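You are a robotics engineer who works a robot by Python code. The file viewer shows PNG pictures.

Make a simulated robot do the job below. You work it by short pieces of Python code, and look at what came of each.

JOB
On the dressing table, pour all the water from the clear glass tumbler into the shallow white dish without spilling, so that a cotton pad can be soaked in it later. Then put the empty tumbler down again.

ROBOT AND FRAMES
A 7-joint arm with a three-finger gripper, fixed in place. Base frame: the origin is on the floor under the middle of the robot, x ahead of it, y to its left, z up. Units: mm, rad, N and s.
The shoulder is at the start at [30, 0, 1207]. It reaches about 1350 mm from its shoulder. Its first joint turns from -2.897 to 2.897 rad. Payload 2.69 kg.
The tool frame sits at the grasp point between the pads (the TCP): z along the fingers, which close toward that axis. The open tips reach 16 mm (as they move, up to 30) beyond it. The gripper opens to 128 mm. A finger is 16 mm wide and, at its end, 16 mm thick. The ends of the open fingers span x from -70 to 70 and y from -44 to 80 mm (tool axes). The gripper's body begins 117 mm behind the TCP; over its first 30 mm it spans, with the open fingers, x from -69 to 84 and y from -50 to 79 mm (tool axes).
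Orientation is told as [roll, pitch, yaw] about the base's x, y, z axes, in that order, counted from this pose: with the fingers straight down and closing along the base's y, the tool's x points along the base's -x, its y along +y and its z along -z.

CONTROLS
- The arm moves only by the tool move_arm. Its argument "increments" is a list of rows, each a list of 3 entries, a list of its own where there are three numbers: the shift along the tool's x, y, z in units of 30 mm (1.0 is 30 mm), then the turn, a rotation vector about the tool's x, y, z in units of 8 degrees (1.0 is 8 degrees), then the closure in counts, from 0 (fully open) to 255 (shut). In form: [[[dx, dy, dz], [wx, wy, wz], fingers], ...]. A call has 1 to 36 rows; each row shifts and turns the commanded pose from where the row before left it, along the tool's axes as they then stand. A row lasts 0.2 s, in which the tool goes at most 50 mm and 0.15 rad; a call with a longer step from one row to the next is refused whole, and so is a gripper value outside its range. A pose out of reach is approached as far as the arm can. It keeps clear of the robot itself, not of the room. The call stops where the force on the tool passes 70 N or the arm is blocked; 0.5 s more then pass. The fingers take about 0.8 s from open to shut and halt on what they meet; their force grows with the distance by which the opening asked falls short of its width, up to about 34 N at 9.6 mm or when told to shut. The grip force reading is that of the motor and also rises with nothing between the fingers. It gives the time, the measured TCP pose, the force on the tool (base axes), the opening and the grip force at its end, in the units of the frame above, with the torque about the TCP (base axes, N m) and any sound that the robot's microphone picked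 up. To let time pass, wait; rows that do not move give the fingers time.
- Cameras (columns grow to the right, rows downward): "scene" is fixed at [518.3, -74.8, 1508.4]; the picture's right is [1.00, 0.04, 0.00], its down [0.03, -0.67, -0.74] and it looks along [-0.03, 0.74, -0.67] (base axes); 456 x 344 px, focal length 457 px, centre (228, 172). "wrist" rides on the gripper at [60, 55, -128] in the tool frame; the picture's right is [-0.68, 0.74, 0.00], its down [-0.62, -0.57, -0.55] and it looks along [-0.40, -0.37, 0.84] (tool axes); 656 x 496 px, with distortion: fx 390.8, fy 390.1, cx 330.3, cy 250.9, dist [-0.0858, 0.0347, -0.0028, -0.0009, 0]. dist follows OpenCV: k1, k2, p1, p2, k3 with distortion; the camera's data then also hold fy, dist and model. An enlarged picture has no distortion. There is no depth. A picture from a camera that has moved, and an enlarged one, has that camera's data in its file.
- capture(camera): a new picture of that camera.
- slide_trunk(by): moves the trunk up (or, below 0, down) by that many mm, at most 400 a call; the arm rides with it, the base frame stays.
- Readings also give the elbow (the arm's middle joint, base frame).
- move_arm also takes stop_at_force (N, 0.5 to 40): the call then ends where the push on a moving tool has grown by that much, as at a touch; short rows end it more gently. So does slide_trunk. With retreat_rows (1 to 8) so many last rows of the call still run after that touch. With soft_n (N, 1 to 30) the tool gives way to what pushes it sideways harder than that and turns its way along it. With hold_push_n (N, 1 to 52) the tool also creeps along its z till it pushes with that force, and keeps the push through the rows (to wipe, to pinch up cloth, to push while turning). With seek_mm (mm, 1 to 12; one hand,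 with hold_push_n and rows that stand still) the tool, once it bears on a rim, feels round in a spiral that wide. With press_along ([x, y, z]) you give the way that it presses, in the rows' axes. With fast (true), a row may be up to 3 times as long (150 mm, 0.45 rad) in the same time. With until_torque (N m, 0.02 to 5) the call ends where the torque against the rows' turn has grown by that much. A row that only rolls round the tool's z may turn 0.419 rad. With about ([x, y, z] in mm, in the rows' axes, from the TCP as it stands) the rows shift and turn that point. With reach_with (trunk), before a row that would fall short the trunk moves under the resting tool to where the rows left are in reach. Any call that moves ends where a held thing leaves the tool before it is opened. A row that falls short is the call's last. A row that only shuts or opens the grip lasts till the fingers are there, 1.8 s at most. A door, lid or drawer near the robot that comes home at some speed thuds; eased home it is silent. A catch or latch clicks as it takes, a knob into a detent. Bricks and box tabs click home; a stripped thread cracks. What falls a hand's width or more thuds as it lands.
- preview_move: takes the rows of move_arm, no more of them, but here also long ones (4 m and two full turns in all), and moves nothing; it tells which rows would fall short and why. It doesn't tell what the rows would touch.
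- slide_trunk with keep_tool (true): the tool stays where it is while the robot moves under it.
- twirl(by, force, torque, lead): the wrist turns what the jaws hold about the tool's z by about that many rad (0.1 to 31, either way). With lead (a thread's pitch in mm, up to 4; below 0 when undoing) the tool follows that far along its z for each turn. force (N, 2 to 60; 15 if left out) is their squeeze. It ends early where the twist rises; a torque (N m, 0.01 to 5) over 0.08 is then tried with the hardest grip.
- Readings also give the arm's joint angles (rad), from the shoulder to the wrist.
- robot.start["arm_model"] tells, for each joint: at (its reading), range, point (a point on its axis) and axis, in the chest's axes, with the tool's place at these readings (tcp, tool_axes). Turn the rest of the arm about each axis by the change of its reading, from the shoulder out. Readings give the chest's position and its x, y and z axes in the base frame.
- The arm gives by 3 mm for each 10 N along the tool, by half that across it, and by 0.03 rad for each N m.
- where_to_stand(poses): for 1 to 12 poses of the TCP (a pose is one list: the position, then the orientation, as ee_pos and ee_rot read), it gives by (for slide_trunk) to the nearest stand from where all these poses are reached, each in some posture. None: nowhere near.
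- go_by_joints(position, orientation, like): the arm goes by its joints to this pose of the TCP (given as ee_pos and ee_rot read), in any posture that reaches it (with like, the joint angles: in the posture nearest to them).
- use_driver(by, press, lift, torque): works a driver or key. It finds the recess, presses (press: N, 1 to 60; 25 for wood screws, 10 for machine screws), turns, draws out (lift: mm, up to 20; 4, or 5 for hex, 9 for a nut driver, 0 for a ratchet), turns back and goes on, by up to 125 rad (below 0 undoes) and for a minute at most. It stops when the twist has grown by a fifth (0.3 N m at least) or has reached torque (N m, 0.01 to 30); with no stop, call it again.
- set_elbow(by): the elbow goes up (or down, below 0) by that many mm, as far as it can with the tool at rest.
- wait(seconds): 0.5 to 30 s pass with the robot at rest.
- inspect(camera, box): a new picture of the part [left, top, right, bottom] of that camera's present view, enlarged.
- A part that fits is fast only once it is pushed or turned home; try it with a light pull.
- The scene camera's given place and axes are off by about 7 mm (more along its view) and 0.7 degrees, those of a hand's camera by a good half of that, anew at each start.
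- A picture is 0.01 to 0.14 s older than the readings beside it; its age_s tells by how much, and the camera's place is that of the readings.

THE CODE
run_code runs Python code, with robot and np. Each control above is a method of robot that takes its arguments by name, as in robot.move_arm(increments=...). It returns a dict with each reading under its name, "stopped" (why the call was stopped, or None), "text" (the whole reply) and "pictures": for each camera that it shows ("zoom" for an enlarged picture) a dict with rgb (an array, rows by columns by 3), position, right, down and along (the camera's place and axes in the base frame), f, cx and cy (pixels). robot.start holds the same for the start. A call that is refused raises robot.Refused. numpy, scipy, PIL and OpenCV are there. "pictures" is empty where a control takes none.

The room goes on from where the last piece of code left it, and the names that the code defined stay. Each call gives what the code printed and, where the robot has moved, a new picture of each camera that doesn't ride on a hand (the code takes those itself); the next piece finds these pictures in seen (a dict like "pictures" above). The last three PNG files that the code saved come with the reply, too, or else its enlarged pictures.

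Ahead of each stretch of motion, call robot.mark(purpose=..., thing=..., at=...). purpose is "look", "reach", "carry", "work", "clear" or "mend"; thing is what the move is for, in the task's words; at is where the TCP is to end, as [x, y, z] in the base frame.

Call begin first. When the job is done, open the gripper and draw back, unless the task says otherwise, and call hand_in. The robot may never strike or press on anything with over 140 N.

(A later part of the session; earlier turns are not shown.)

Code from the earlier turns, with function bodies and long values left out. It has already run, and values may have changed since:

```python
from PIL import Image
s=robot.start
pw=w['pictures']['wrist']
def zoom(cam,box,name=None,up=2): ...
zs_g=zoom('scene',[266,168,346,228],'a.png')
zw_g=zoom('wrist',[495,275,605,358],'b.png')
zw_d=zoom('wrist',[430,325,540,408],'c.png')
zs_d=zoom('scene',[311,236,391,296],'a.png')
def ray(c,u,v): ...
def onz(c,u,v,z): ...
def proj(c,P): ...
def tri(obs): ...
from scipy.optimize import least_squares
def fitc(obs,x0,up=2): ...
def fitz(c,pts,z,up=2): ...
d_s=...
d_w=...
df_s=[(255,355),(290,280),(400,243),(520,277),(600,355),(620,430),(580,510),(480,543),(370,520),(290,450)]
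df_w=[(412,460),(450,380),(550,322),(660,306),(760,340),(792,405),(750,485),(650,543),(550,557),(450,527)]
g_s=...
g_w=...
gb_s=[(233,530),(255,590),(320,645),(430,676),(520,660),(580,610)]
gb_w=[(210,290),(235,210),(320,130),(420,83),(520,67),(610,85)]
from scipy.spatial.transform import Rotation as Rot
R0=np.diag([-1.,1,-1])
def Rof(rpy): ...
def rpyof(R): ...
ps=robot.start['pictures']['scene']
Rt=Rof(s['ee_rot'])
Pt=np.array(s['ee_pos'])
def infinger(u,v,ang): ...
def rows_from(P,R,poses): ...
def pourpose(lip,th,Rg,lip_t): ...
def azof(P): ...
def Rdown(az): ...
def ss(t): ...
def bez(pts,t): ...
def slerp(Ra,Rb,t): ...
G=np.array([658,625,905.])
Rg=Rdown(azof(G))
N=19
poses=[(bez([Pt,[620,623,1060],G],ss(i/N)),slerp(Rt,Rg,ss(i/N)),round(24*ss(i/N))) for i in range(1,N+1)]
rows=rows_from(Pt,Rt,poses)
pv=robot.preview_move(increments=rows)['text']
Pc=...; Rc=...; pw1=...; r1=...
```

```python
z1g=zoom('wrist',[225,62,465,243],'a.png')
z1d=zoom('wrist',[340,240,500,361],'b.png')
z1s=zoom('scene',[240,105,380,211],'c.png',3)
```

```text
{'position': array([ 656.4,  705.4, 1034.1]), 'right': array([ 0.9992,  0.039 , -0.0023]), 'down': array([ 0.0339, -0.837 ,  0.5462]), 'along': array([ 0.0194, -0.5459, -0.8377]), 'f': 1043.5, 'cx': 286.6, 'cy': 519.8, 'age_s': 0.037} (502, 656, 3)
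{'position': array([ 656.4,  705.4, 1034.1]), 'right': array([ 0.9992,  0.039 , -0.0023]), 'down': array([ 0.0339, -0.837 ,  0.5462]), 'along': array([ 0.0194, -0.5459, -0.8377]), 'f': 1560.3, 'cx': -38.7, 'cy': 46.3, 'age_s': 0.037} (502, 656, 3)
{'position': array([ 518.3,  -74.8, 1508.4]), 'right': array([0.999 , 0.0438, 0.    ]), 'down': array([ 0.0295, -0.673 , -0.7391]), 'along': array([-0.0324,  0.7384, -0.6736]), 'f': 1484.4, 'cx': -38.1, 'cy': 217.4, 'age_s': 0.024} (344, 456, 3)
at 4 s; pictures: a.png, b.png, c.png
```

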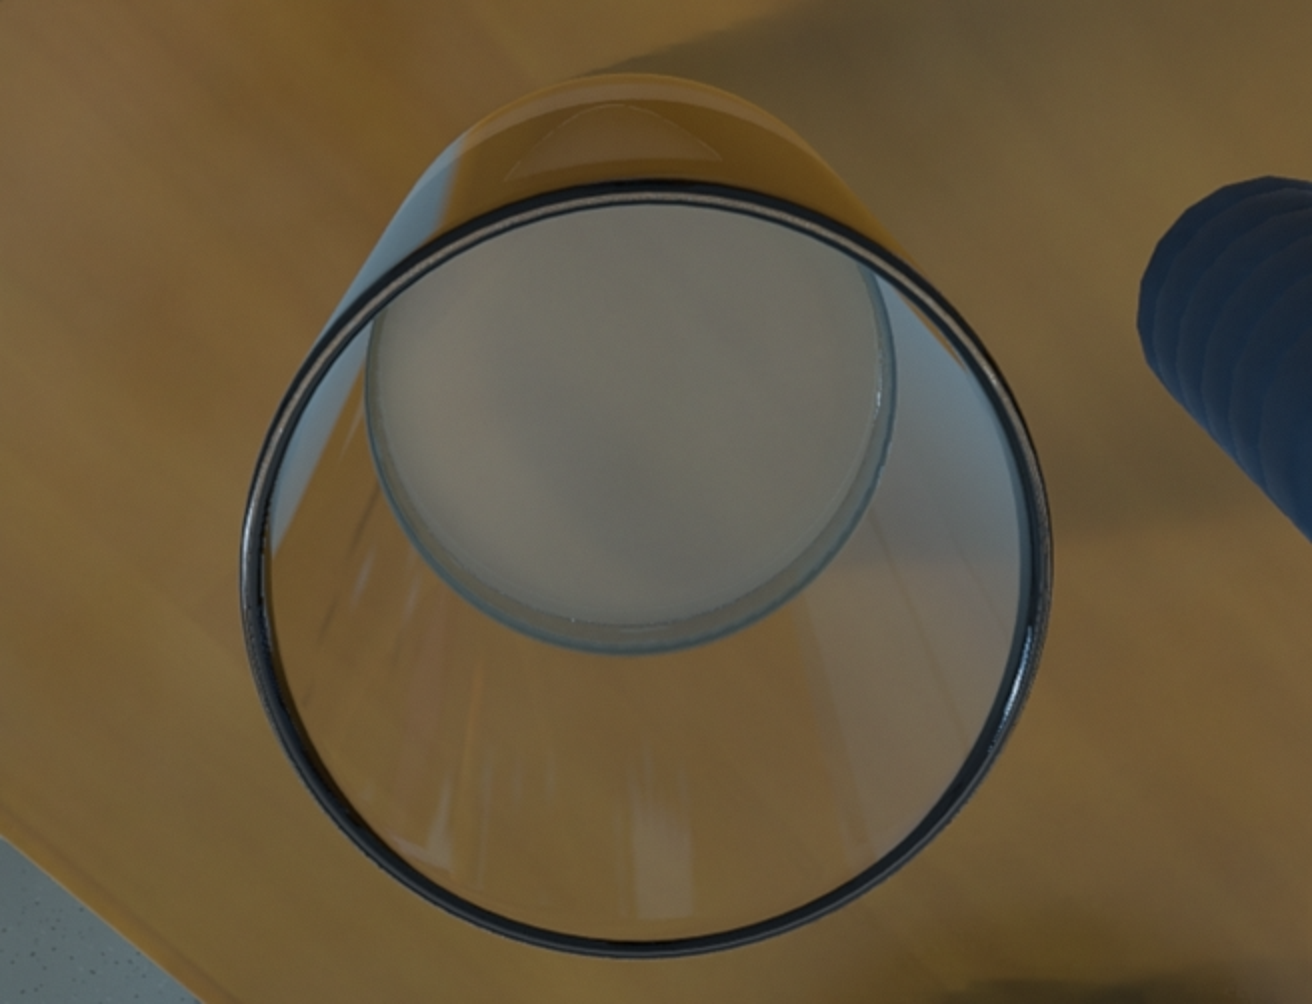

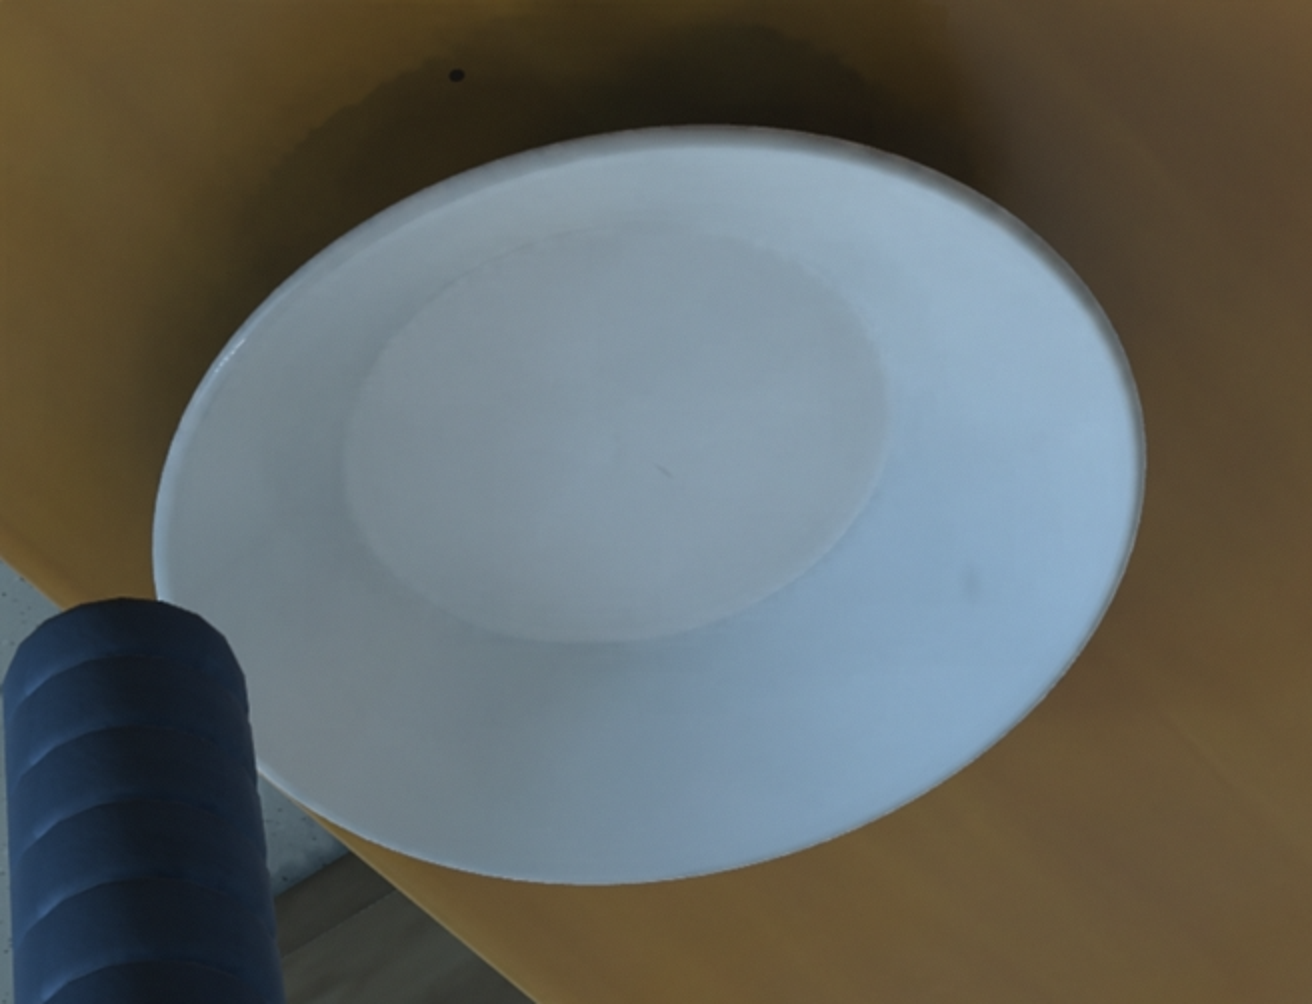

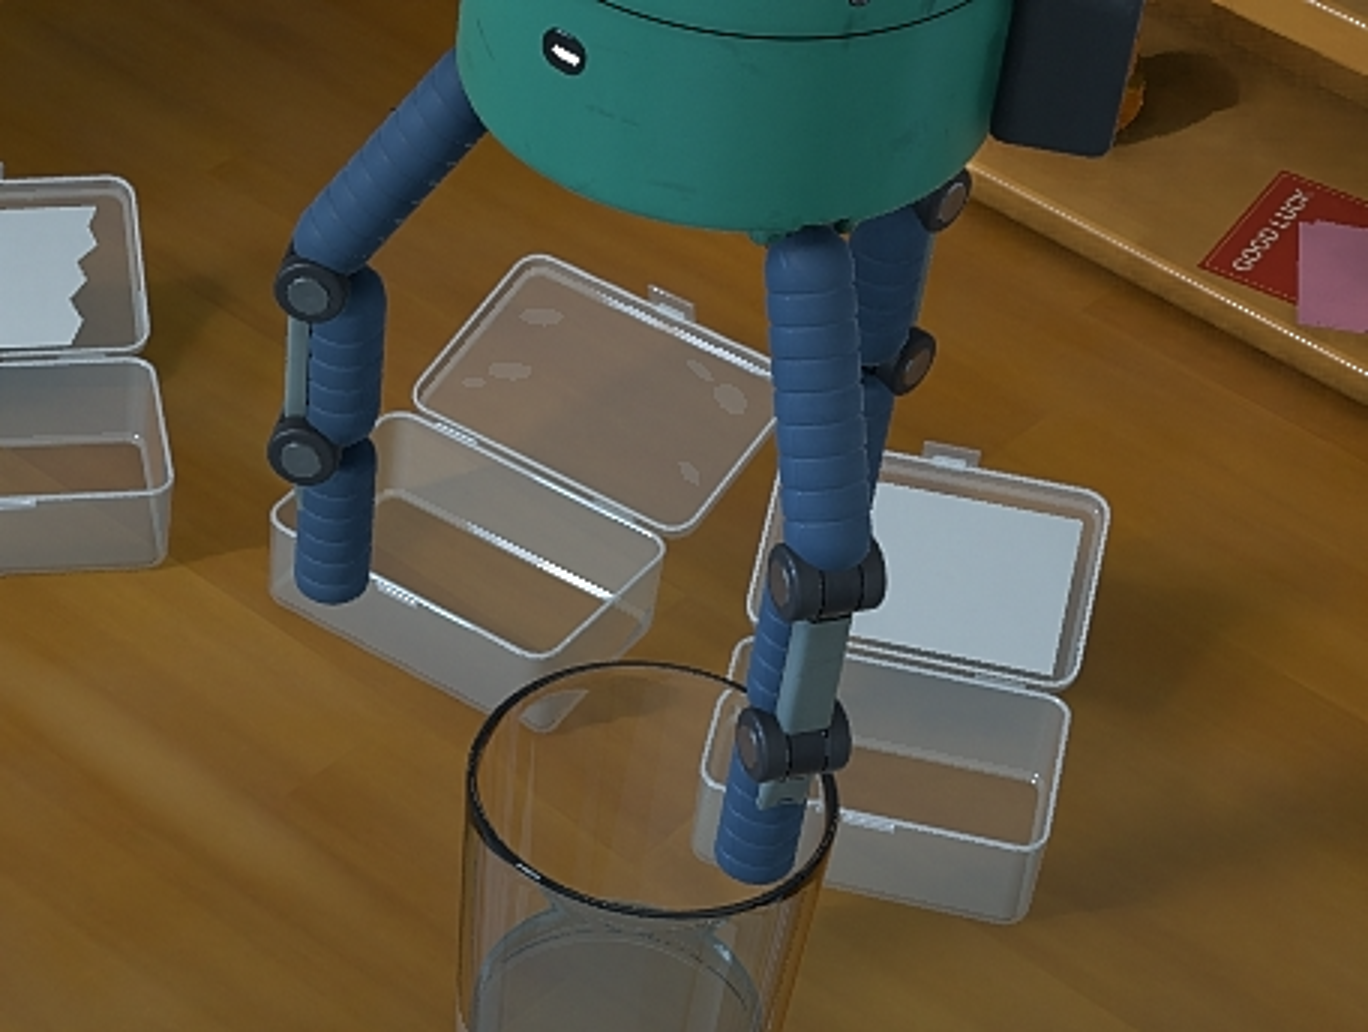

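```python
g_1=[(239,580),(262,440),(340,310),(480,212),(640,178),(800,205),(940,295),(1025,420),(1054,560),(1020,720),(930,850),(800,933),(655,959),(500,935),(360,850),(272,725)]
d_1=[(152,550),(185,410),(290,275),(450,178),(700,124),(900,155),(1050,245),(1125,350),(1146,460),(1110,610),(990,750),(800,850),(600,885),(420,860),(300,805)]
df_1=[(344,465),(385,350),(480,268),(640,225),(790,258),(870,335),(888,410),(840,540),(730,615),(590,642),(450,618),(375,555)]
gb_1=[(470,128),(540,85),(625,71),(720,90),(800,140)]
print(fitc([(zw_g,g_w),(z1g,g_1)],[700,500,800,50]),fitc([(zw_d,d_w),(z1d,d_1)],[700,500,800,50]))
def adj(c,x):
    M=np.stack([c['right'],c['down'],c['along']],1); c=dict(c)
    c['position']=np.array(c['position'])+M@x[:3]
    M2=M@Rot.from_rotvec(np.radians(x[3:6])).as_matrix()
    c['right'],c['down'],c['along']=M2.T; return c
def cres(c,pts,x,up=2):
    return [np.hypot(*(onz(c,(u+.5)/up-.5,(v+.5)/up-.5,x[2])[:2]-x[:2]))-x[3] for u,v in pts]
R1=Rof(r1['ee_rot']);P1=np.array(r1['ee_pos'])
def lineres(c,u,v,ang,rad,R,P):
    o,d=ray(c,u,v); a=P+R@np.array([rad*np.cos(ang),rad*np.sin(ang),0]); n=np.cross(d,R[:,2]);n/=np.linalg.norm(n); return (a-o)@n
def res(x):
    xs,xw,xw0=x[:6],x[6:12],x[12:15]; g,d,df,gb,spot=x[15:19],x[19:23],x[23:25],x[25:27],x[27:29]
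    S=lambda c:adj(c,xs); W=lambda c:adj(c,xw); W0=lambda c:adj(W(c),np.r_[0,0,0,xw0])
    r=[]
    for c,pts in [(S(zs_g),g_s),(W0(zw_g),g_w),(W(z1g),g_1)]: r+=cres(c,pts,g)
    for c,pts in [(S(zs_d),d_s),(W0(zw_d),d_w),(W(z1d),d_1)]: r+=cres(c,pts,d)
    for c,pts in [(S(zs_d),df_s),(W0(zw_d),df_w),(W(z1d),df_1)]: r+=cres(c,pts,np.r_[d[:2],df])
    for c,pts in [(S(zs_g),gb_s),(W0(zw_g),gb_w),(W(z1g),gb_1)]: r+=cres(c,pts,np.r_[g[:2],gb])
    for c,u,v in [(W0(zw_d),750,201),(W(z1d),457,75)]: r+=list(onz(c,u/2,v/2,gb[0])[:2]-spot)
    r=list(np.array(r)/0.5)
    r+=[lineres(S(z1s),333/3,570/3,-np.pi/6,65.4,R1,P1)/.7, lineres(S(z1s),757/3,850/3,-5*np.pi/6,65.4,R1,P1)/.7]
    r+=[lineres(W(pw1),340/2,360/2,-np.pi/6,65.4,R1,P1)/.7,lineres(W(pw1),712/2,660/2,-5*np.pi/6,65.4,R1,P1)/.7,lineres(W(pw1),918/2,233/2,np.pi/2,65.4,R1,P1)/.7]
    r+=list(xs[:3]/6)+list(xs[3:]/.5)+list(xw[:3]/3)+list(xw[3:]/.3)+list(xw0/.1)
    return np.array(r)
o=least_squares(res,np.r_[np.zeros(15),658,625,842,40,738,475,774,55,757,31,750,35,700,520])
X=o.x; sd=np.sqrt(np.diag(np.linalg.inv(o.jac.T@o.jac)))
np.set_printoptions(suppress=True,linewidth=150)
print(X.round(2)); print(sd.round(2)); print(np.abs(o.fun).max(), o.fun[-20:].round(1))
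```

```text
(array([666.1, 629.2, 840. ,  40. ]), np.float64(1.4)) (array([744.4, 479.1, 772.2,  54.7]), np.float64(1.0))
[  5.21  -3.52   6.51   0.11   0.46   0.57   0.04  -0.24  -0.71  -0.06  -0.08  -0.12   0.04  -0.03  -0.04 665.67 629.22 838.95  40.18 744.24 478.61
 771.33  54.89 755.42  31.12 748.52  35.24 720.21 523.64]
[2.91 3.38 2.54 0.17 0.18 0.13 0.58 1.61 2.31 0.11 0.11 0.12 0.06 0.08 0.09 0.43 0.62 2.8  0.1  0.5  0.66 2.86 0.12 2.87 0.1  2.84 0.25 0.63 0.76]
2.4240676831784356 [-0.5  0.1 -0.  -0.4  0.1  0.9 -0.6  1.1  0.2  0.9  1.1  0.  -0.1 -0.2 -0.2 -0.3 -0.4  0.4 -0.3 -0.4]
at 4 s; pictures: none, as the robot has not moved
```

```python
XS,XW=X[:6],X[6:12]
G=np.array([665.7,629.0,817.]); Rg=Rdown(azof(G))
N=7
poses=[(bez([Pc,[G[0],G[1],875],[G[0],G[1],850],G],ss(i/N)),slerp(Rc,Rg,ss(i/N)),round(24+26*ss(i/N))) for i in range(1,N+1)]
poses+=[(G,Rg,g) for g in (72,88,100,112,112)]
robot.mark(purpose='reach',thing='clear glass tumbler',at=G.tolist())
r=robot.move_arm(increments=rows_from(Pc,Rc,poses)); print(r['text'])
Pc,Rc=G.copy(),Rg; r2=r
pw2=robot.capture(camera='wrist')['pictures']['wrist']
Image.fromarray(pw2['rgb']).resize((1312,992),Image.BICUBIC).save('a.png')
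z2s=zoom('scene',[240,130,380,236],'b.png',3)
```

```text
time_s: 7.7
ee_pos: [663.7, 629.1, 817.2]
ee_rot: [-0.001, -0.003, -0.788]
contact_force: [1.3, -0.5, 1.5]
mean force: [0.69, -0.27, 0.7]
wrist_torque: [0.05, 0.07, -0.03]
finger_gap: 76.2
grasp_force: 12.6
joint angles: [-0.782, 0.852, 0.496, 0.958, -0.002, 0.838, 1.571]
elbow: [375.9, 342.1, 1404.1]
joints allow a turn about the tool's z of: [1.396, -4.538]
trunk travel left (down, up): [-154.0, 196.0]
chest position: [0.2, -0.6, 1207.8]
chest axes: [[1.0, 0.0, -0.0001], [0.0, 1.0, -0.0001], [0.0001, 0.0001, 1.0]]
{'position': array([ 518.3,  -74.8, 1508.4]), 'right': array([0.999 , 0.0438, 0.    ]), 'down': array([ 0.0295, -0.673 , -0.7391]), 'along': array([-0.0324,  0.7384, -0.6736]), 'f': 1484.4, 'cx': -38.1, 'cy': 136.3, 'age_s': 0.035} (344, 456, 3)
at 8 s; pictures: scene, a.png, b.png
```

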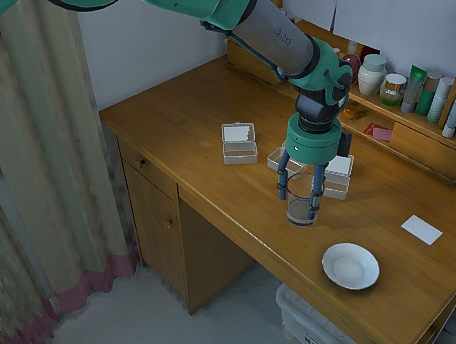

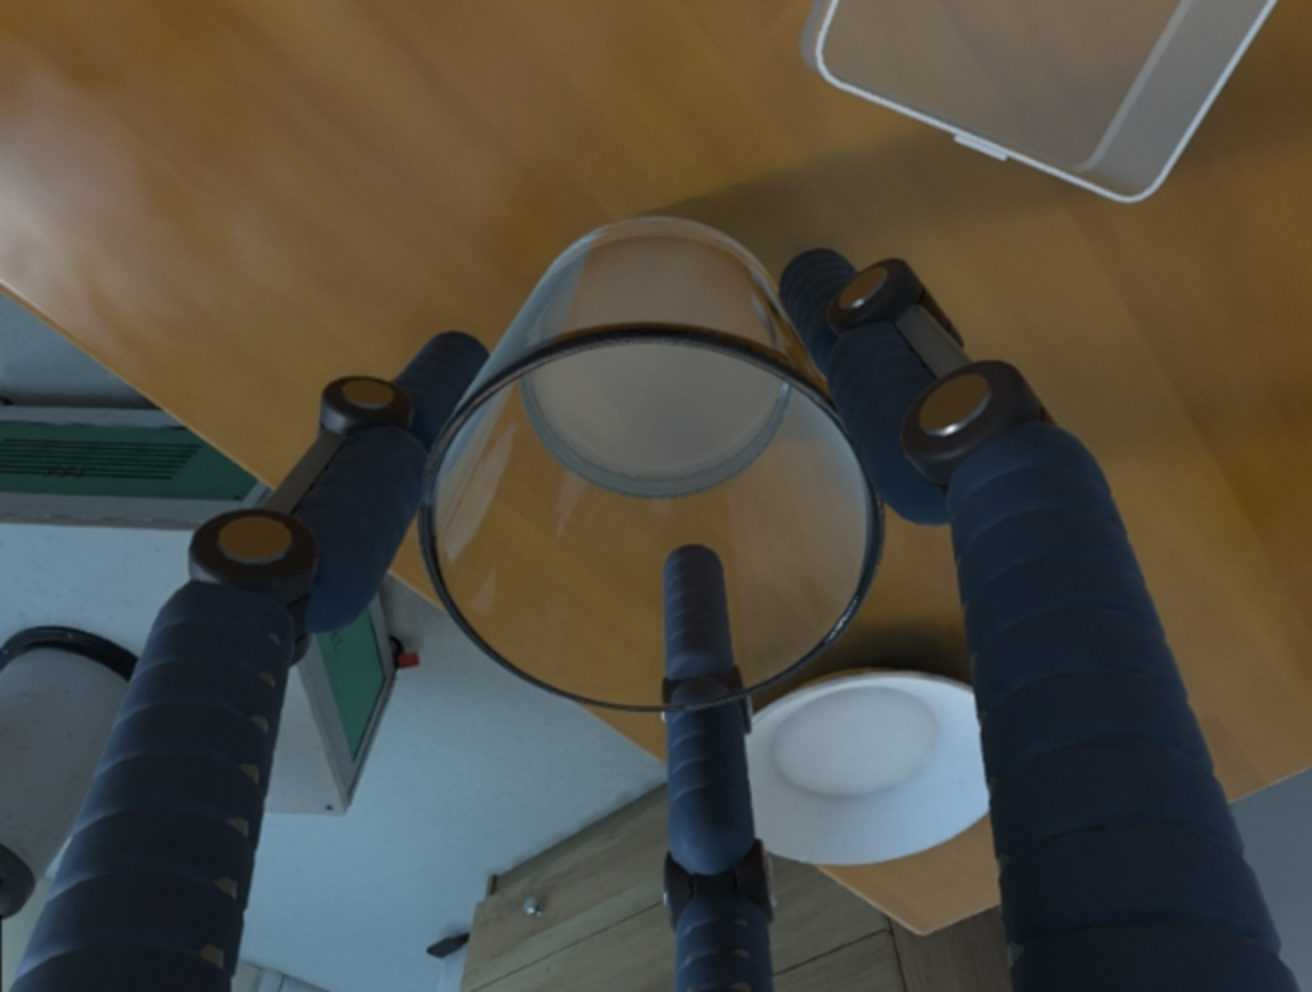

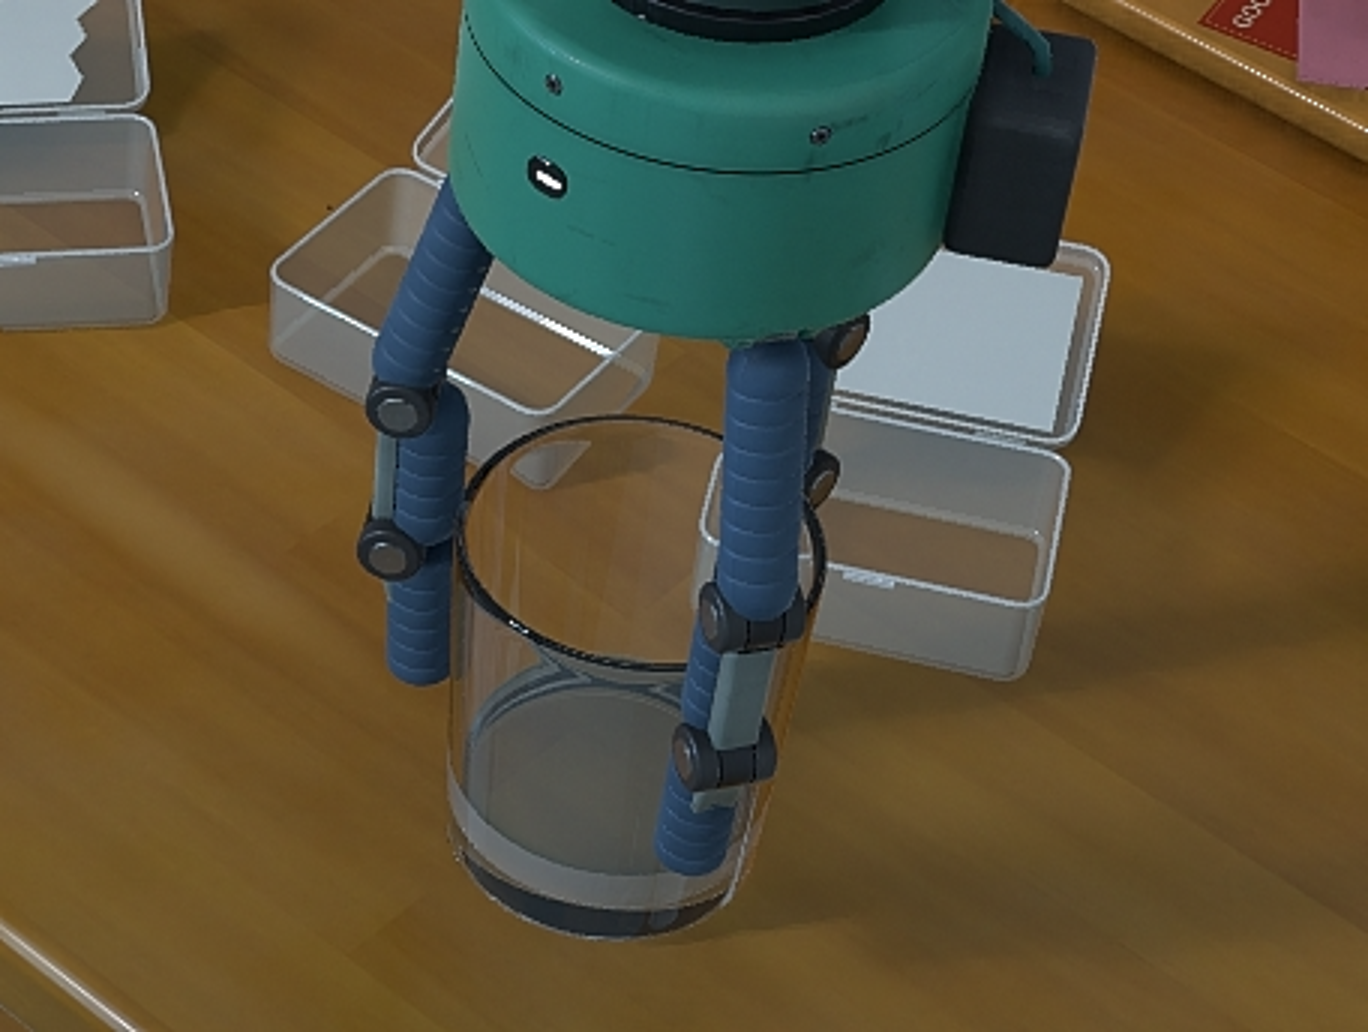

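```python
z2g=zoom('wrist',[150,95,510,367],'a.png')
```

```text
{'position': array([660.6, 710.1, 945.4]), 'right': array([0.9992, 0.0398, 0.0015]), 'down': array([ 0.0325, -0.8338,  0.5511]), 'along': array([ 0.0232, -0.5505, -0.8344]), 'f': 693.5, 'cx': 327.9, 'cy': 286.3, 'age_s': 0.048} (502, 656, 3)
at 8 s; pictures: a.png
```

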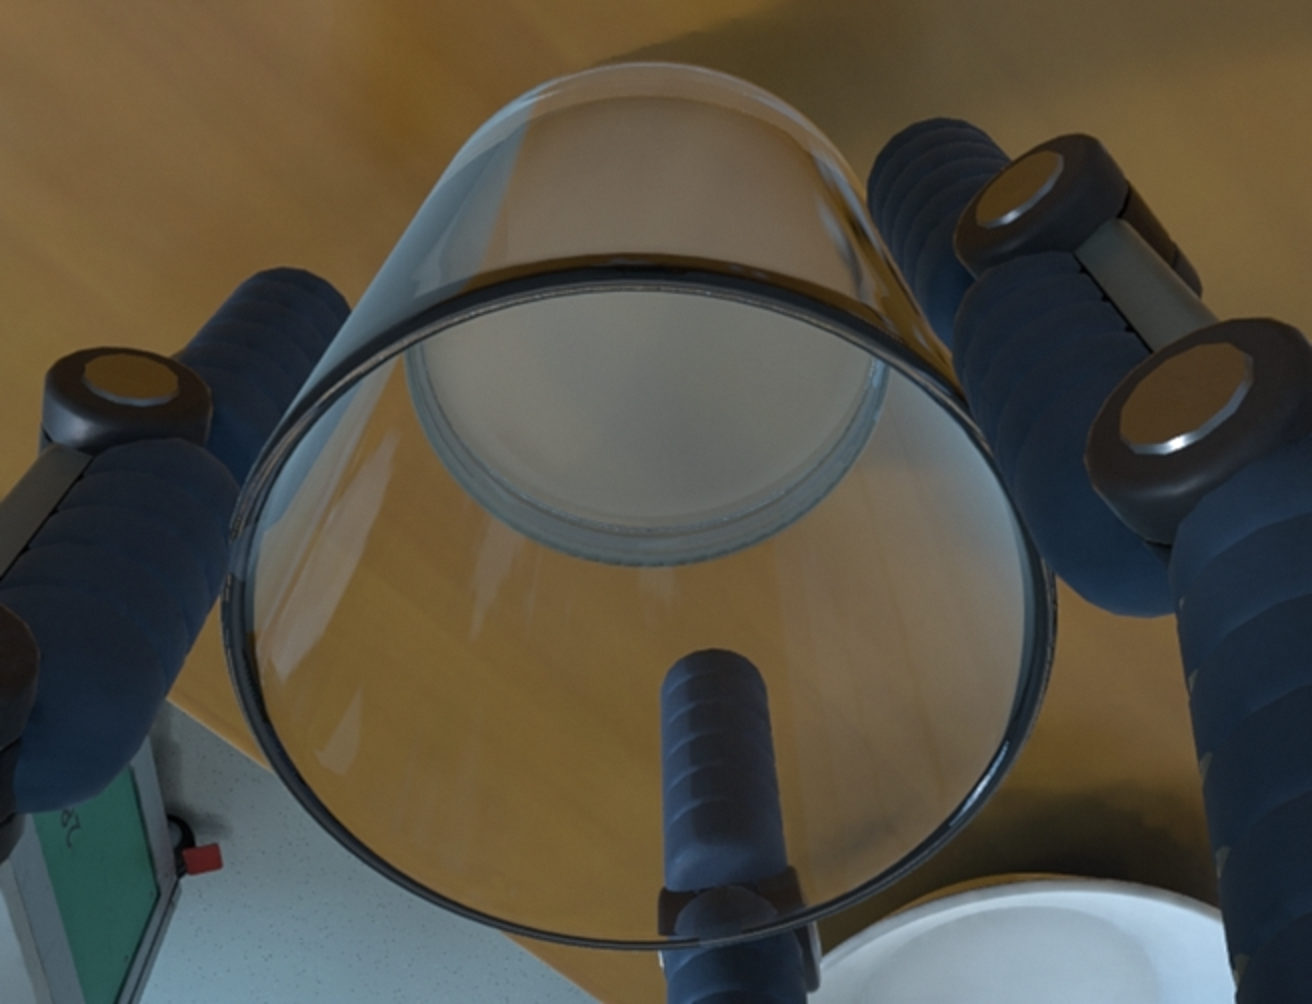

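```python
R2=Rof(r2['ee_rot']);P2=np.array(r2['ee_pos'])
g_2=[(221,610),(245,485),(310,395),(420,315),(540,275),(650,266),(780,285),(900,342),(1000,455),(1057,610),(1025,750),(930,862),(800,930),(640,951),(480,925),(340,843),(255,735)]
gb_2=[(470,140),(540,88),(650,62),(740,78),(810,122)]
def glass_in_tool(c,rim,base,R,P):
    c=adj(c,XW); ct=dict(c); ct['position']=R.T@(c['position']-P)
    for k in('right','down','along'): ct[k]=R.T@c[k]
    def rs(x):
        n=np.array([x[3],x[4],1]);n/=np.linalg.norm(n);out=[]
        for pts,C,rad in((rim,x[:3],40.15),(base,x[:3]+90.4*n,35.25)):
            for u,v in pts:
                o,d=ray(ct,(u+.5)/2-.5,(v+.5)/2-.5);Q=o+d*((C-o)@n)/(d@n);out.append(np.linalg.norm(Q-C)-rad)
        return out
    o=least_squares(rs,[0,0,-22,0,0]);return o.x.round(3),np.abs(o.fun).max()
print(glass_in_tool(z2g,g_2,gb_2,R2,P2))
D=np.array([744.2,478.6,772.]); azD=azof(D); azG=azof(G); O=np.array([30.1,-0.5,0]); rD=np.linalg.norm((D-O)[:2]); rG=np.linalg.norm((G-O)[:2])
lip_t=np.array([0,-40,-22.])
def cyl(az,rad,z,th):
    R=Rdown(az)@Rot.from_rotvec([-np.radians(th),0,0]).as_matrix()
    return O+np.array([rad*np.cos(az),rad*np.sin(az),z]),R
from scipy.interpolate import PchipInterpolator as PI
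lipz=PI([0,40,55,65,70,80,88,100,108],[870,835,818,804,799,793,793,801,808])
lipr=PI([0,55,70,88,108],[14,14,13,10,6])
def pour(th):
    L,R=cyl(azD,rD+float(lipr(th)),float(lipz(th)),th); return L-R@lip_t,R
a=np.linspace(0,2*np.pi,48,endpoint=False)
def tube(cx,cy,z0,z1,r0,r1,n=12): return np.concatenate([np.stack([cx+(r0+(r1-r0)*t)*np.cos(a),cy+(r0+(r1-r0)*t)*np.sin(a),0*a+z0+(z1-z0)*t],1) for t in np.linspace(0,1,n)])
glassM=tube(0,0,-22,68.5,40.2,35.3,30)
handM=np.concatenate([tube(49*np.cos(f),49*np.sin(f),-70,28,13,11) for f in(np.pi/2,-np.pi/6,-5*np.pi/6)]+[tube(0,0,-117,-190,51,51),tube(0,0,-190,-340,70,70)])
dishM=tube(D[0],D[1],772,755,55,33,4)
def clear(P,R):
    out=[]
    for M in(glassM,handM):
        Q=M@R.T+P; s_=(Q[:,:2]-[807,315])@np.array([.69,.724])
        out+=[np.hypot(np.maximum(-s_,0),np.maximum(Q[:,2]-749,0)).min(),np.linalg.norm(Q[:,None]-dishM[None],axis=2).min()]
    return np.round(out,0)
TH0=55
Pe,Re=pour(TH0); re=np.linalg.norm((Pe-O)[:2])
def carry(t):
    u=ss((t-0.14)/0.66); v=ss((t-0.3)/0.7)
    z=float(PI([0,.06,.2,.4,.6,.8,.95,1],[G[2],G[2]+4,G[2]+38,880,875,856,Pe[2]+2,Pe[2]])(t))
    return cyl(azG+(azD-azG)*u,rG+(re-rG)*ss((t-.14)/.86),z,TH0*v)
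N=24
cposes=[(G,Rg,123)]+[(*carry(i/N),123) for i in range(1,N+1)]
for P,R,g in cposes: print(P.round(0),np.degrees(np.arccos(-R[2,2])).round(0),clear(P,R))
pp=[(*pour(th),123) for th in range(60,106,5)]
for P,R,g in pp: print(P.round(0),np.degrees(np.arccos(-R[2,2])).round(0),clear(P,R))
print(robot.preview_move(increments=rows_from(Pc,Rc,cposes+pp))['text'])
```

```text
(array([  1.131,  -0.99 , -21.798,  -0.007,   0.006]), np.float64(0.8651309961148712))
[666. 629. 817.] 0.0 [ 0. 78. 40. 59.]
[666. 629. 819.] 0.0 [ 2. 78. 42. 60.]
[666. 629. 825.] 0.0 [ 7. 79. 48. 62.]
[666. 629. 835.] 0.0 [18. 79. 58. 67.]
[666. 628. 847.] 0.0 [30. 79. 70. 73.]
[670. 626. 856.] 0.0 [39. 77. 79. 76.]
[675. 621. 864.] 0.0 [46. 72. 87. 78.]
[683. 614. 870.] 0.0 [53. 66. 93. 79.]
[692. 605. 876.] 0.0 [58. 59. 99. 79.]
[702. 596. 879.] 2.0 [ 61.  52. 101.  79.]
[713. 585. 880.] 4.0 [ 60.  45. 101.  78.]
[724. 573. 879.] 7.0 [58. 38. 98. 76.]
[736. 562. 878.] 11.0 [56. 34. 95. 74.]
[747. 550. 877.] 15.0 [53. 30. 92. 74.]
[757. 539. 876.] 20.0 [50. 27. 88. 71.]
[766. 529. 874.] 25.0 [48. 25. 84. 64.]
[774. 520. 870.] 29.0 [44. 21. 80. 58.]
[780. 514. 866.] 34.0 [41. 18. 74. 51.]
[785. 509. 861.] 39.0 [37. 18. 68. 45.]
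[787. 508. 857.] 43.0 [34. 21. 63. 41.]
[788. 508. 852.] 47.0 [31. 22. 58. 37.]
[789. 509. 847.] 50.0 [27. 21. 53. 32.]
[789. 509. 843.] 53.0 [24. 20. 48. 29.]
[790. 509. 840.] 54.0 [22. 19. 46. 27.]
[790. 509. 838.] 55.0 [21. 18. 44. 26.]
[788. 508. 834.] 60.0 [21. 16. 41. 24.]
[786. 507. 831.] 65.0 [21. 14. 38. 22.]
[784. 505. 829.] 70.0 [23. 14. 37. 21.]
[781. 503. 828.] 75.0 [27. 14. 37. 20.]
[778. 501. 829.] 80.0 [33. 16. 40. 20.]
[774. 499. 831.] 85.0 [41. 20. 42. 23.]
[770. 496. 833.] 90.0 [44. 24. 34. 24.]
[767. 494. 838.] 95.0 [47. 31. 30. 23.]
[763. 491. 844.] 100.0 [52. 39. 26. 23.]
[759. 488. 850.] 105.0 [56. 46. 22. 24.]
every row is in reach
at 8 s; pictures: scene
```

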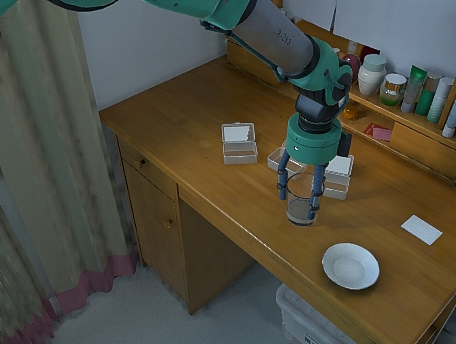

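```python
robot.mark(purpose='carry',thing='clear glass tumbler',at=Pe.tolist())
r=robot.move_arm(increments=rows_from(Pc,Rc,cposes)); print(r['text'])
Pc,Rc=cposes[-1][:2]; r3=r
print(Pc,rpyof(Rc))
pw3=robot.capture(camera='wrist')['pictures']['wrist']
Image.fromarray(pw3['rgb']).resize((1312,992),Image.BICUBIC).save('a.png')
z3g=zoom('wrist',[150,95,510,367],'b.png')
z3s=zoom('scene',[280,190,420,296],'c.png',3)
```

```text
time_s: 13.3
ee_pos: [789.1, 509.7, 837.8]
ee_rot: [0.961, 0.002, -0.979]
contact_force: [-0.2, 0.2, -3.0]
wrist_torque: [-0.04, 0.09, -0.02]
finger_gap: 76.2
grasp_force: 32.8
joint angles: [-0.59, 0.541, 0.892, 1.253, -0.003, -0.506, 1.573]
elbow: [381.5, 235.3, 1437.7]
joints allow a turn about the tool's z of: [1.396, -4.538]
trunk travel left (down, up): [-154.0, 196.0]
chest position: [0.3, -0.3, 1207.8]
chest axes: [[1.0, 0.0, -0.0002], [0.0, 1.0, -0.0003], [0.0002, 0.0003, 1.0]]
[789.84346578 509.22286018 838.14740017] [ 0.95993109  0.         -0.97985872]
{'position': array([696.7, 516.6, 955.6]), 'right': array([ 0.729 , -0.3246,  0.6028]), 'down': array([-0.2982, -0.9431, -0.1471]), 'along': array([ 0.6161, -0.0725, -0.7843]), 'f': 693.5, 'cx': 327.9, 'cy': 286.3, 'age_s': 0.048} (502, 656, 3)
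{'position': array([ 518.3,  -74.8, 1508.4]), 'right': array([0.999 , 0.0438, 0.    ]), 'down': array([ 0.0295, -0.673 , -0.7391]), 'along': array([-0.0324,  0.7384, -0.6736]), 'f': 1484.4, 'cx': -167.9, 'cy': -58.4, 'age_s': 0.034} (344, 456, 3)
at 14 s; pictures: scene, a.png, b.png, c.png
```

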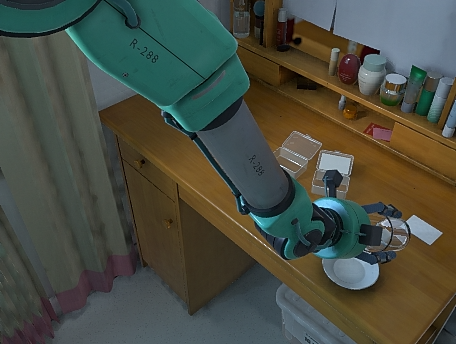

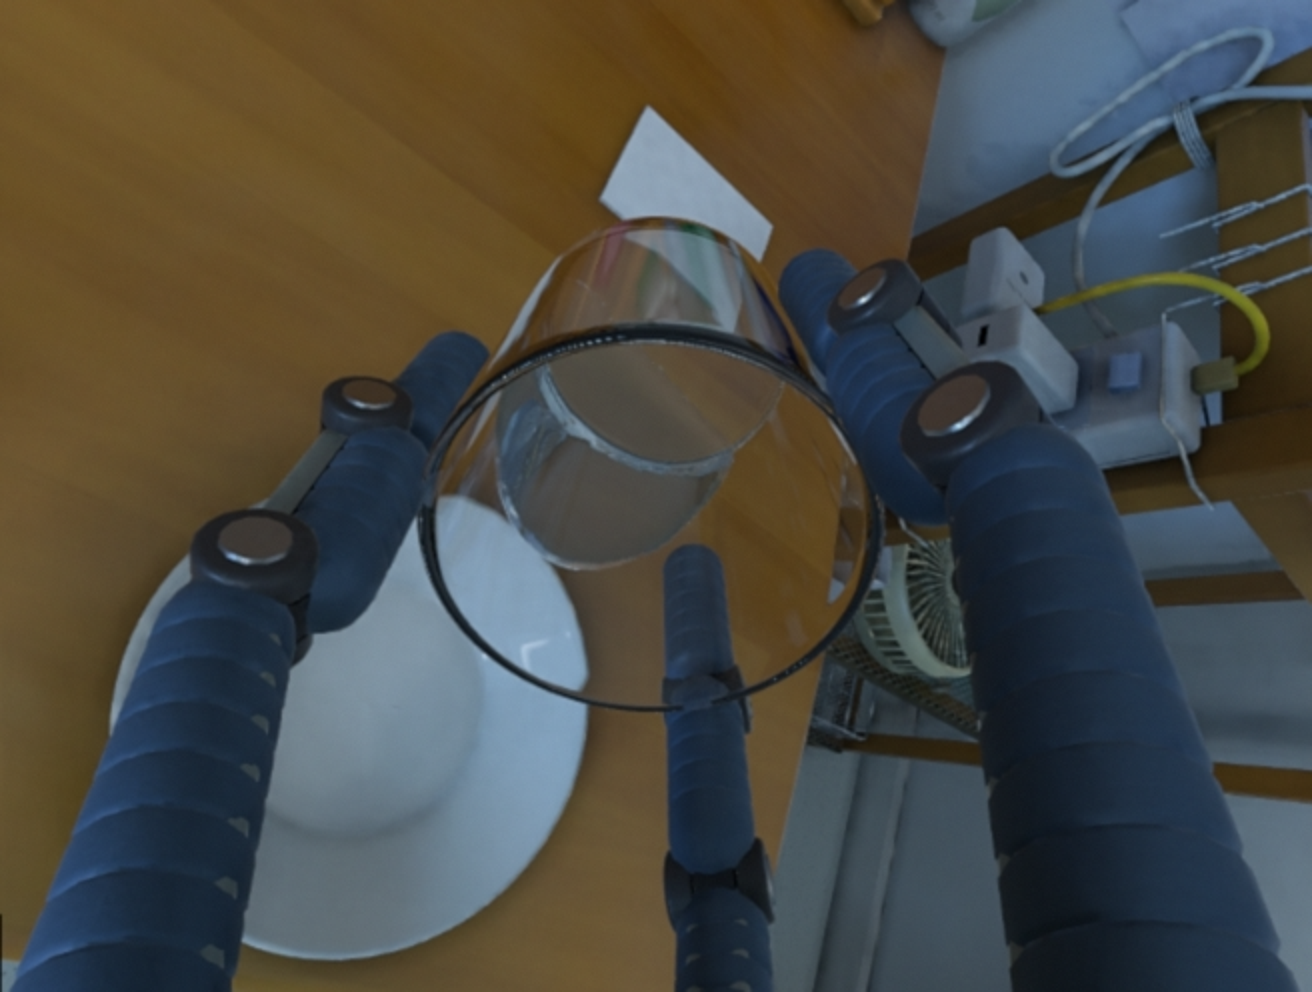

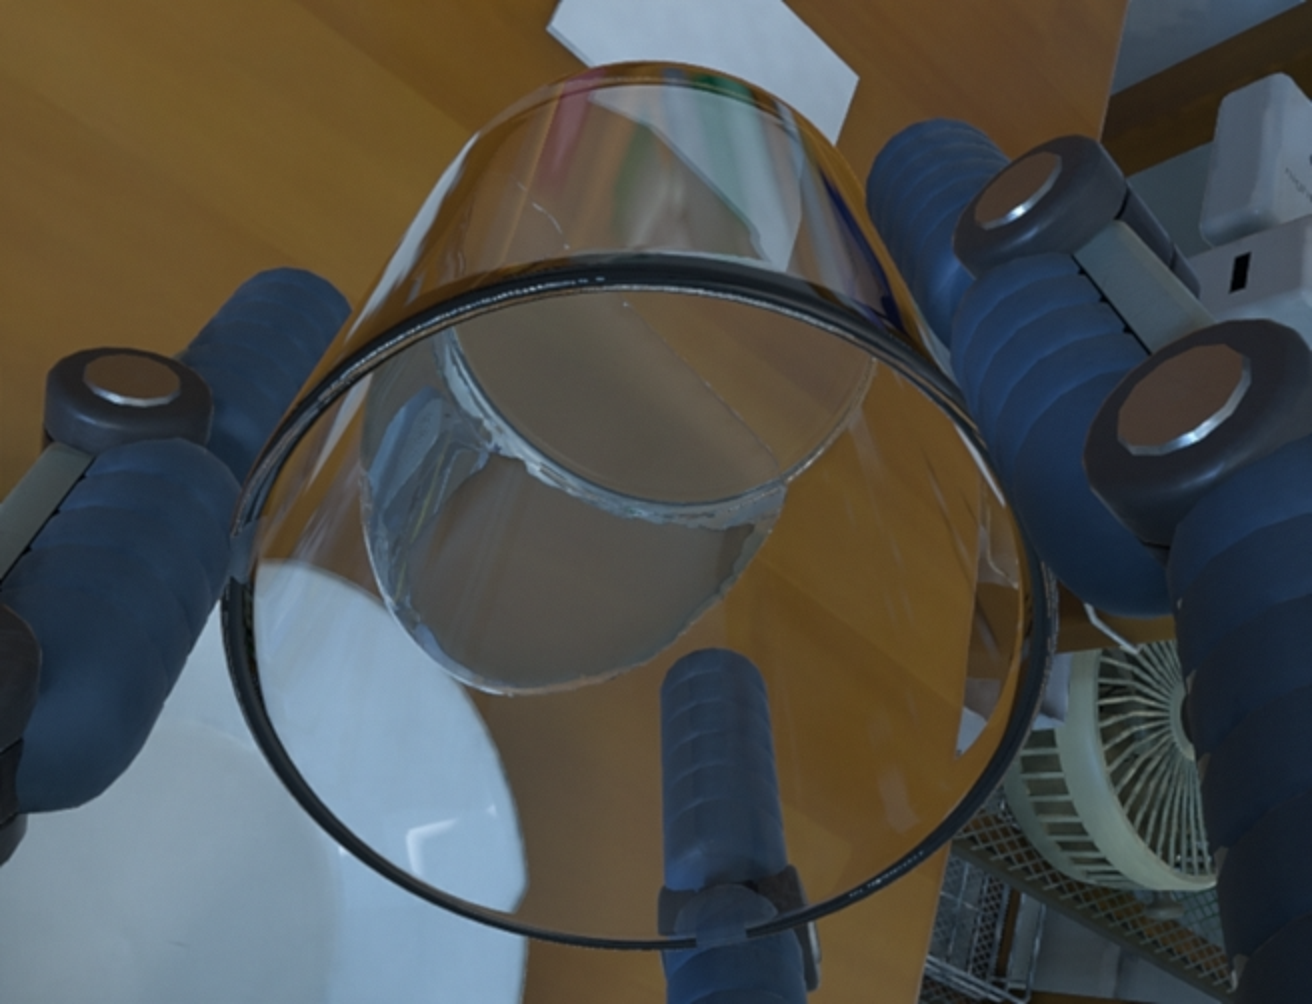

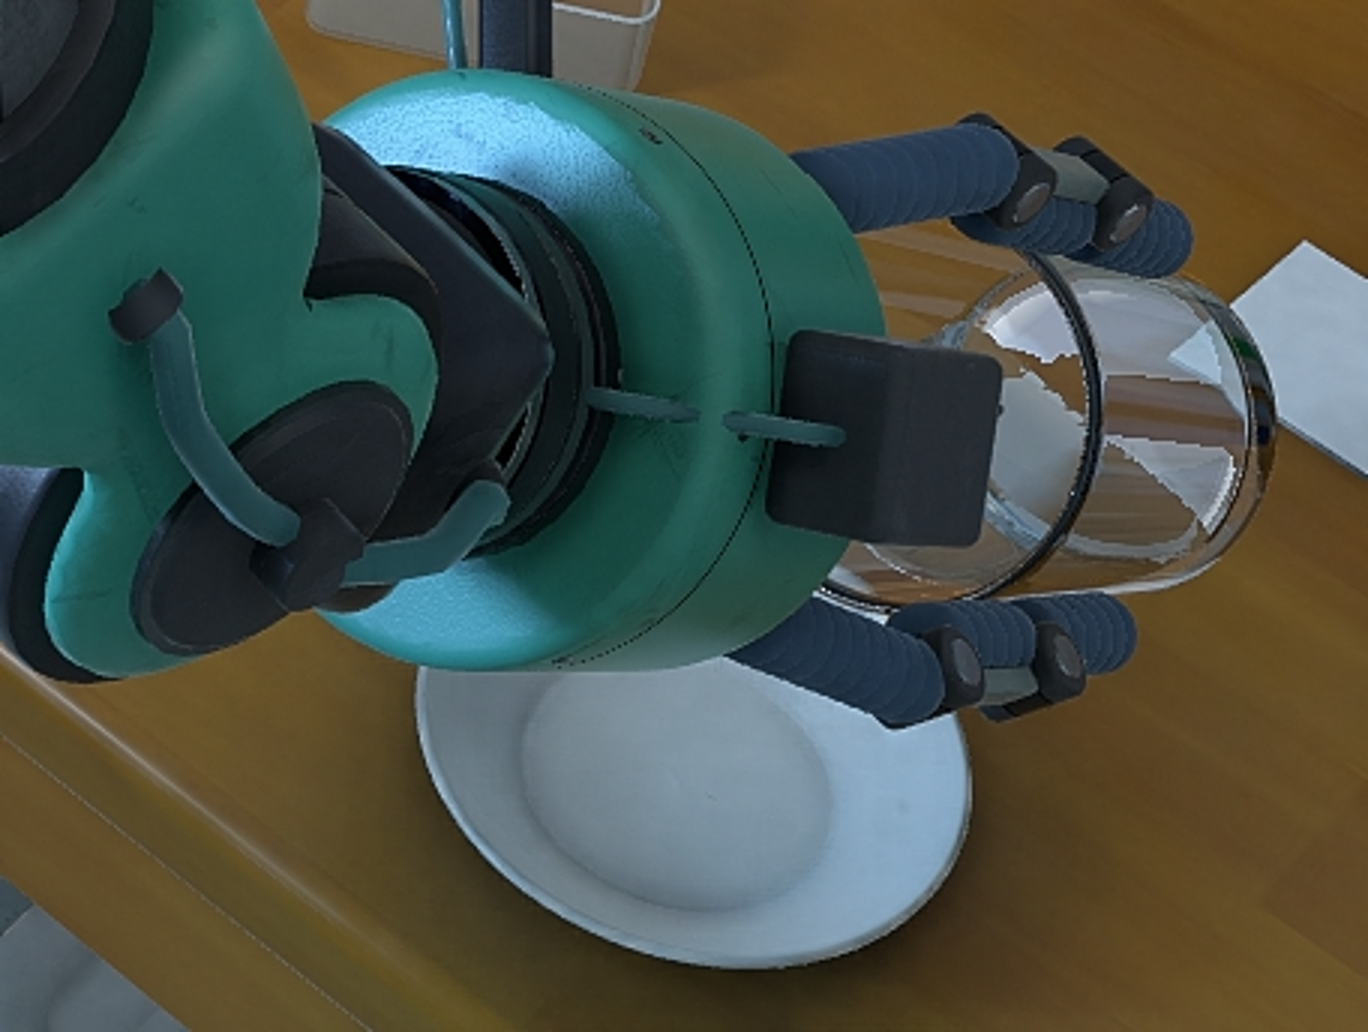

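```python
d_3=[(110,720),(125,645),(165,578),(340,961),(250,945),(440,938),(520,875),(575,780),(588,725)]
fx,fe=fitz(adj(pw3,XW),d_3,771.5); print(fx,fe)
if np.linalg.norm(fx[:2]-D[:2])<4 and abs(fx[2]-54.9)<1.2:
    thf=PI([0,1,5,8,21,27,29],[55,56.2,66,70.5,88,103,105])
    pposes=[(*pour(float(thf(i))),123) for i in range(1,30)]
    pposes+=[pposes[-1]]*7
    rows=rows_from(Pc,Rc,pposes)
    pv=robot.preview_move(increments=rows)['text']; print(pv)
    if 'every row' in pv:
        robot.mark(purpose='work',thing='pour the water from the tumbler into the shallow white dish',at=pposes[-1][0].tolist())
        r=robot.move_arm(increments=rows); print(r['text'])
        Pc,Rc=pposes[-1][:2]; r4=r
        print(Pc,rpyof(Rc))
        pw4=robot.capture(camera='wrist')['pictures']['wrist']
        Image.fromarray(pw4['rgb']).resize((1312,992),Image.BICUBIC).save('a.png')
        z4g=zoom('wrist',[100,140,460,412],'b.png')
        z4s=zoom('scene',[280,190,420,296],'c.png',3)
```

```text
[745.6 479.2  54.9] 0.7
every row is in reach
time_s: 21.0
ee_pos: [759.1, 488.2, 850.0]
ee_rot: [1.829, -0.002, -0.978]
contact_force: [0.2, -0.3, -3.0]
mean force: [-0.13, -0.05, -2.39]
wrist_torque: [-0.05, 0.09, 0.02]
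finger_gap: 76.2
grasp_force: 32.3
joint angles: [-0.59, 0.805, 1.117, 0.981, -0.003, -1.59, 1.569]
elbow: [398.1, 246.9, 1262.3]
joints allow a turn about the tool's z of: [1.396, -4.538]
trunk travel left (down, up): [-154.0, 196.0]
chest position: [0.3, -0.5, 1207.8]
chest axes: [[1.0, 0.0, -0.0002], [0.0, 1.0, -0.0002], [0.0002, 0.0002, 1.0]]
[758.76778386 488.37373652 849.53009324] [ 1.83259571  0.         -0.97985872]
{'position': array([611.7, 461.8, 870.7]), 'right': array([ 0.2196, -0.6651,  0.7138]), 'down': array([ 0.0256, -0.7275, -0.6857]), 'along': array([ 0.9753,  0.1689, -0.1427]), 'f': 688.2, 'cx': 421.4, 'cy': 202.7, 'age_s': 0.022} (502, 656, 3)
{'position': array([ 518.3,  -74.8, 1508.4]), 'right': array([0.999 , 0.0438, 0.    ]), 'down': array([ 0.0295, -0.673 , -0.7391]), 'along': array([-0.0324,  0.7384, -0.6736]), 'f': 1484.4, 'cx': -167.9, 'cy': -58.4, 'age_s': 0.042} (344, 456, 3)
at 21 s; pictures: scene, a.png, b.png, c.png
```

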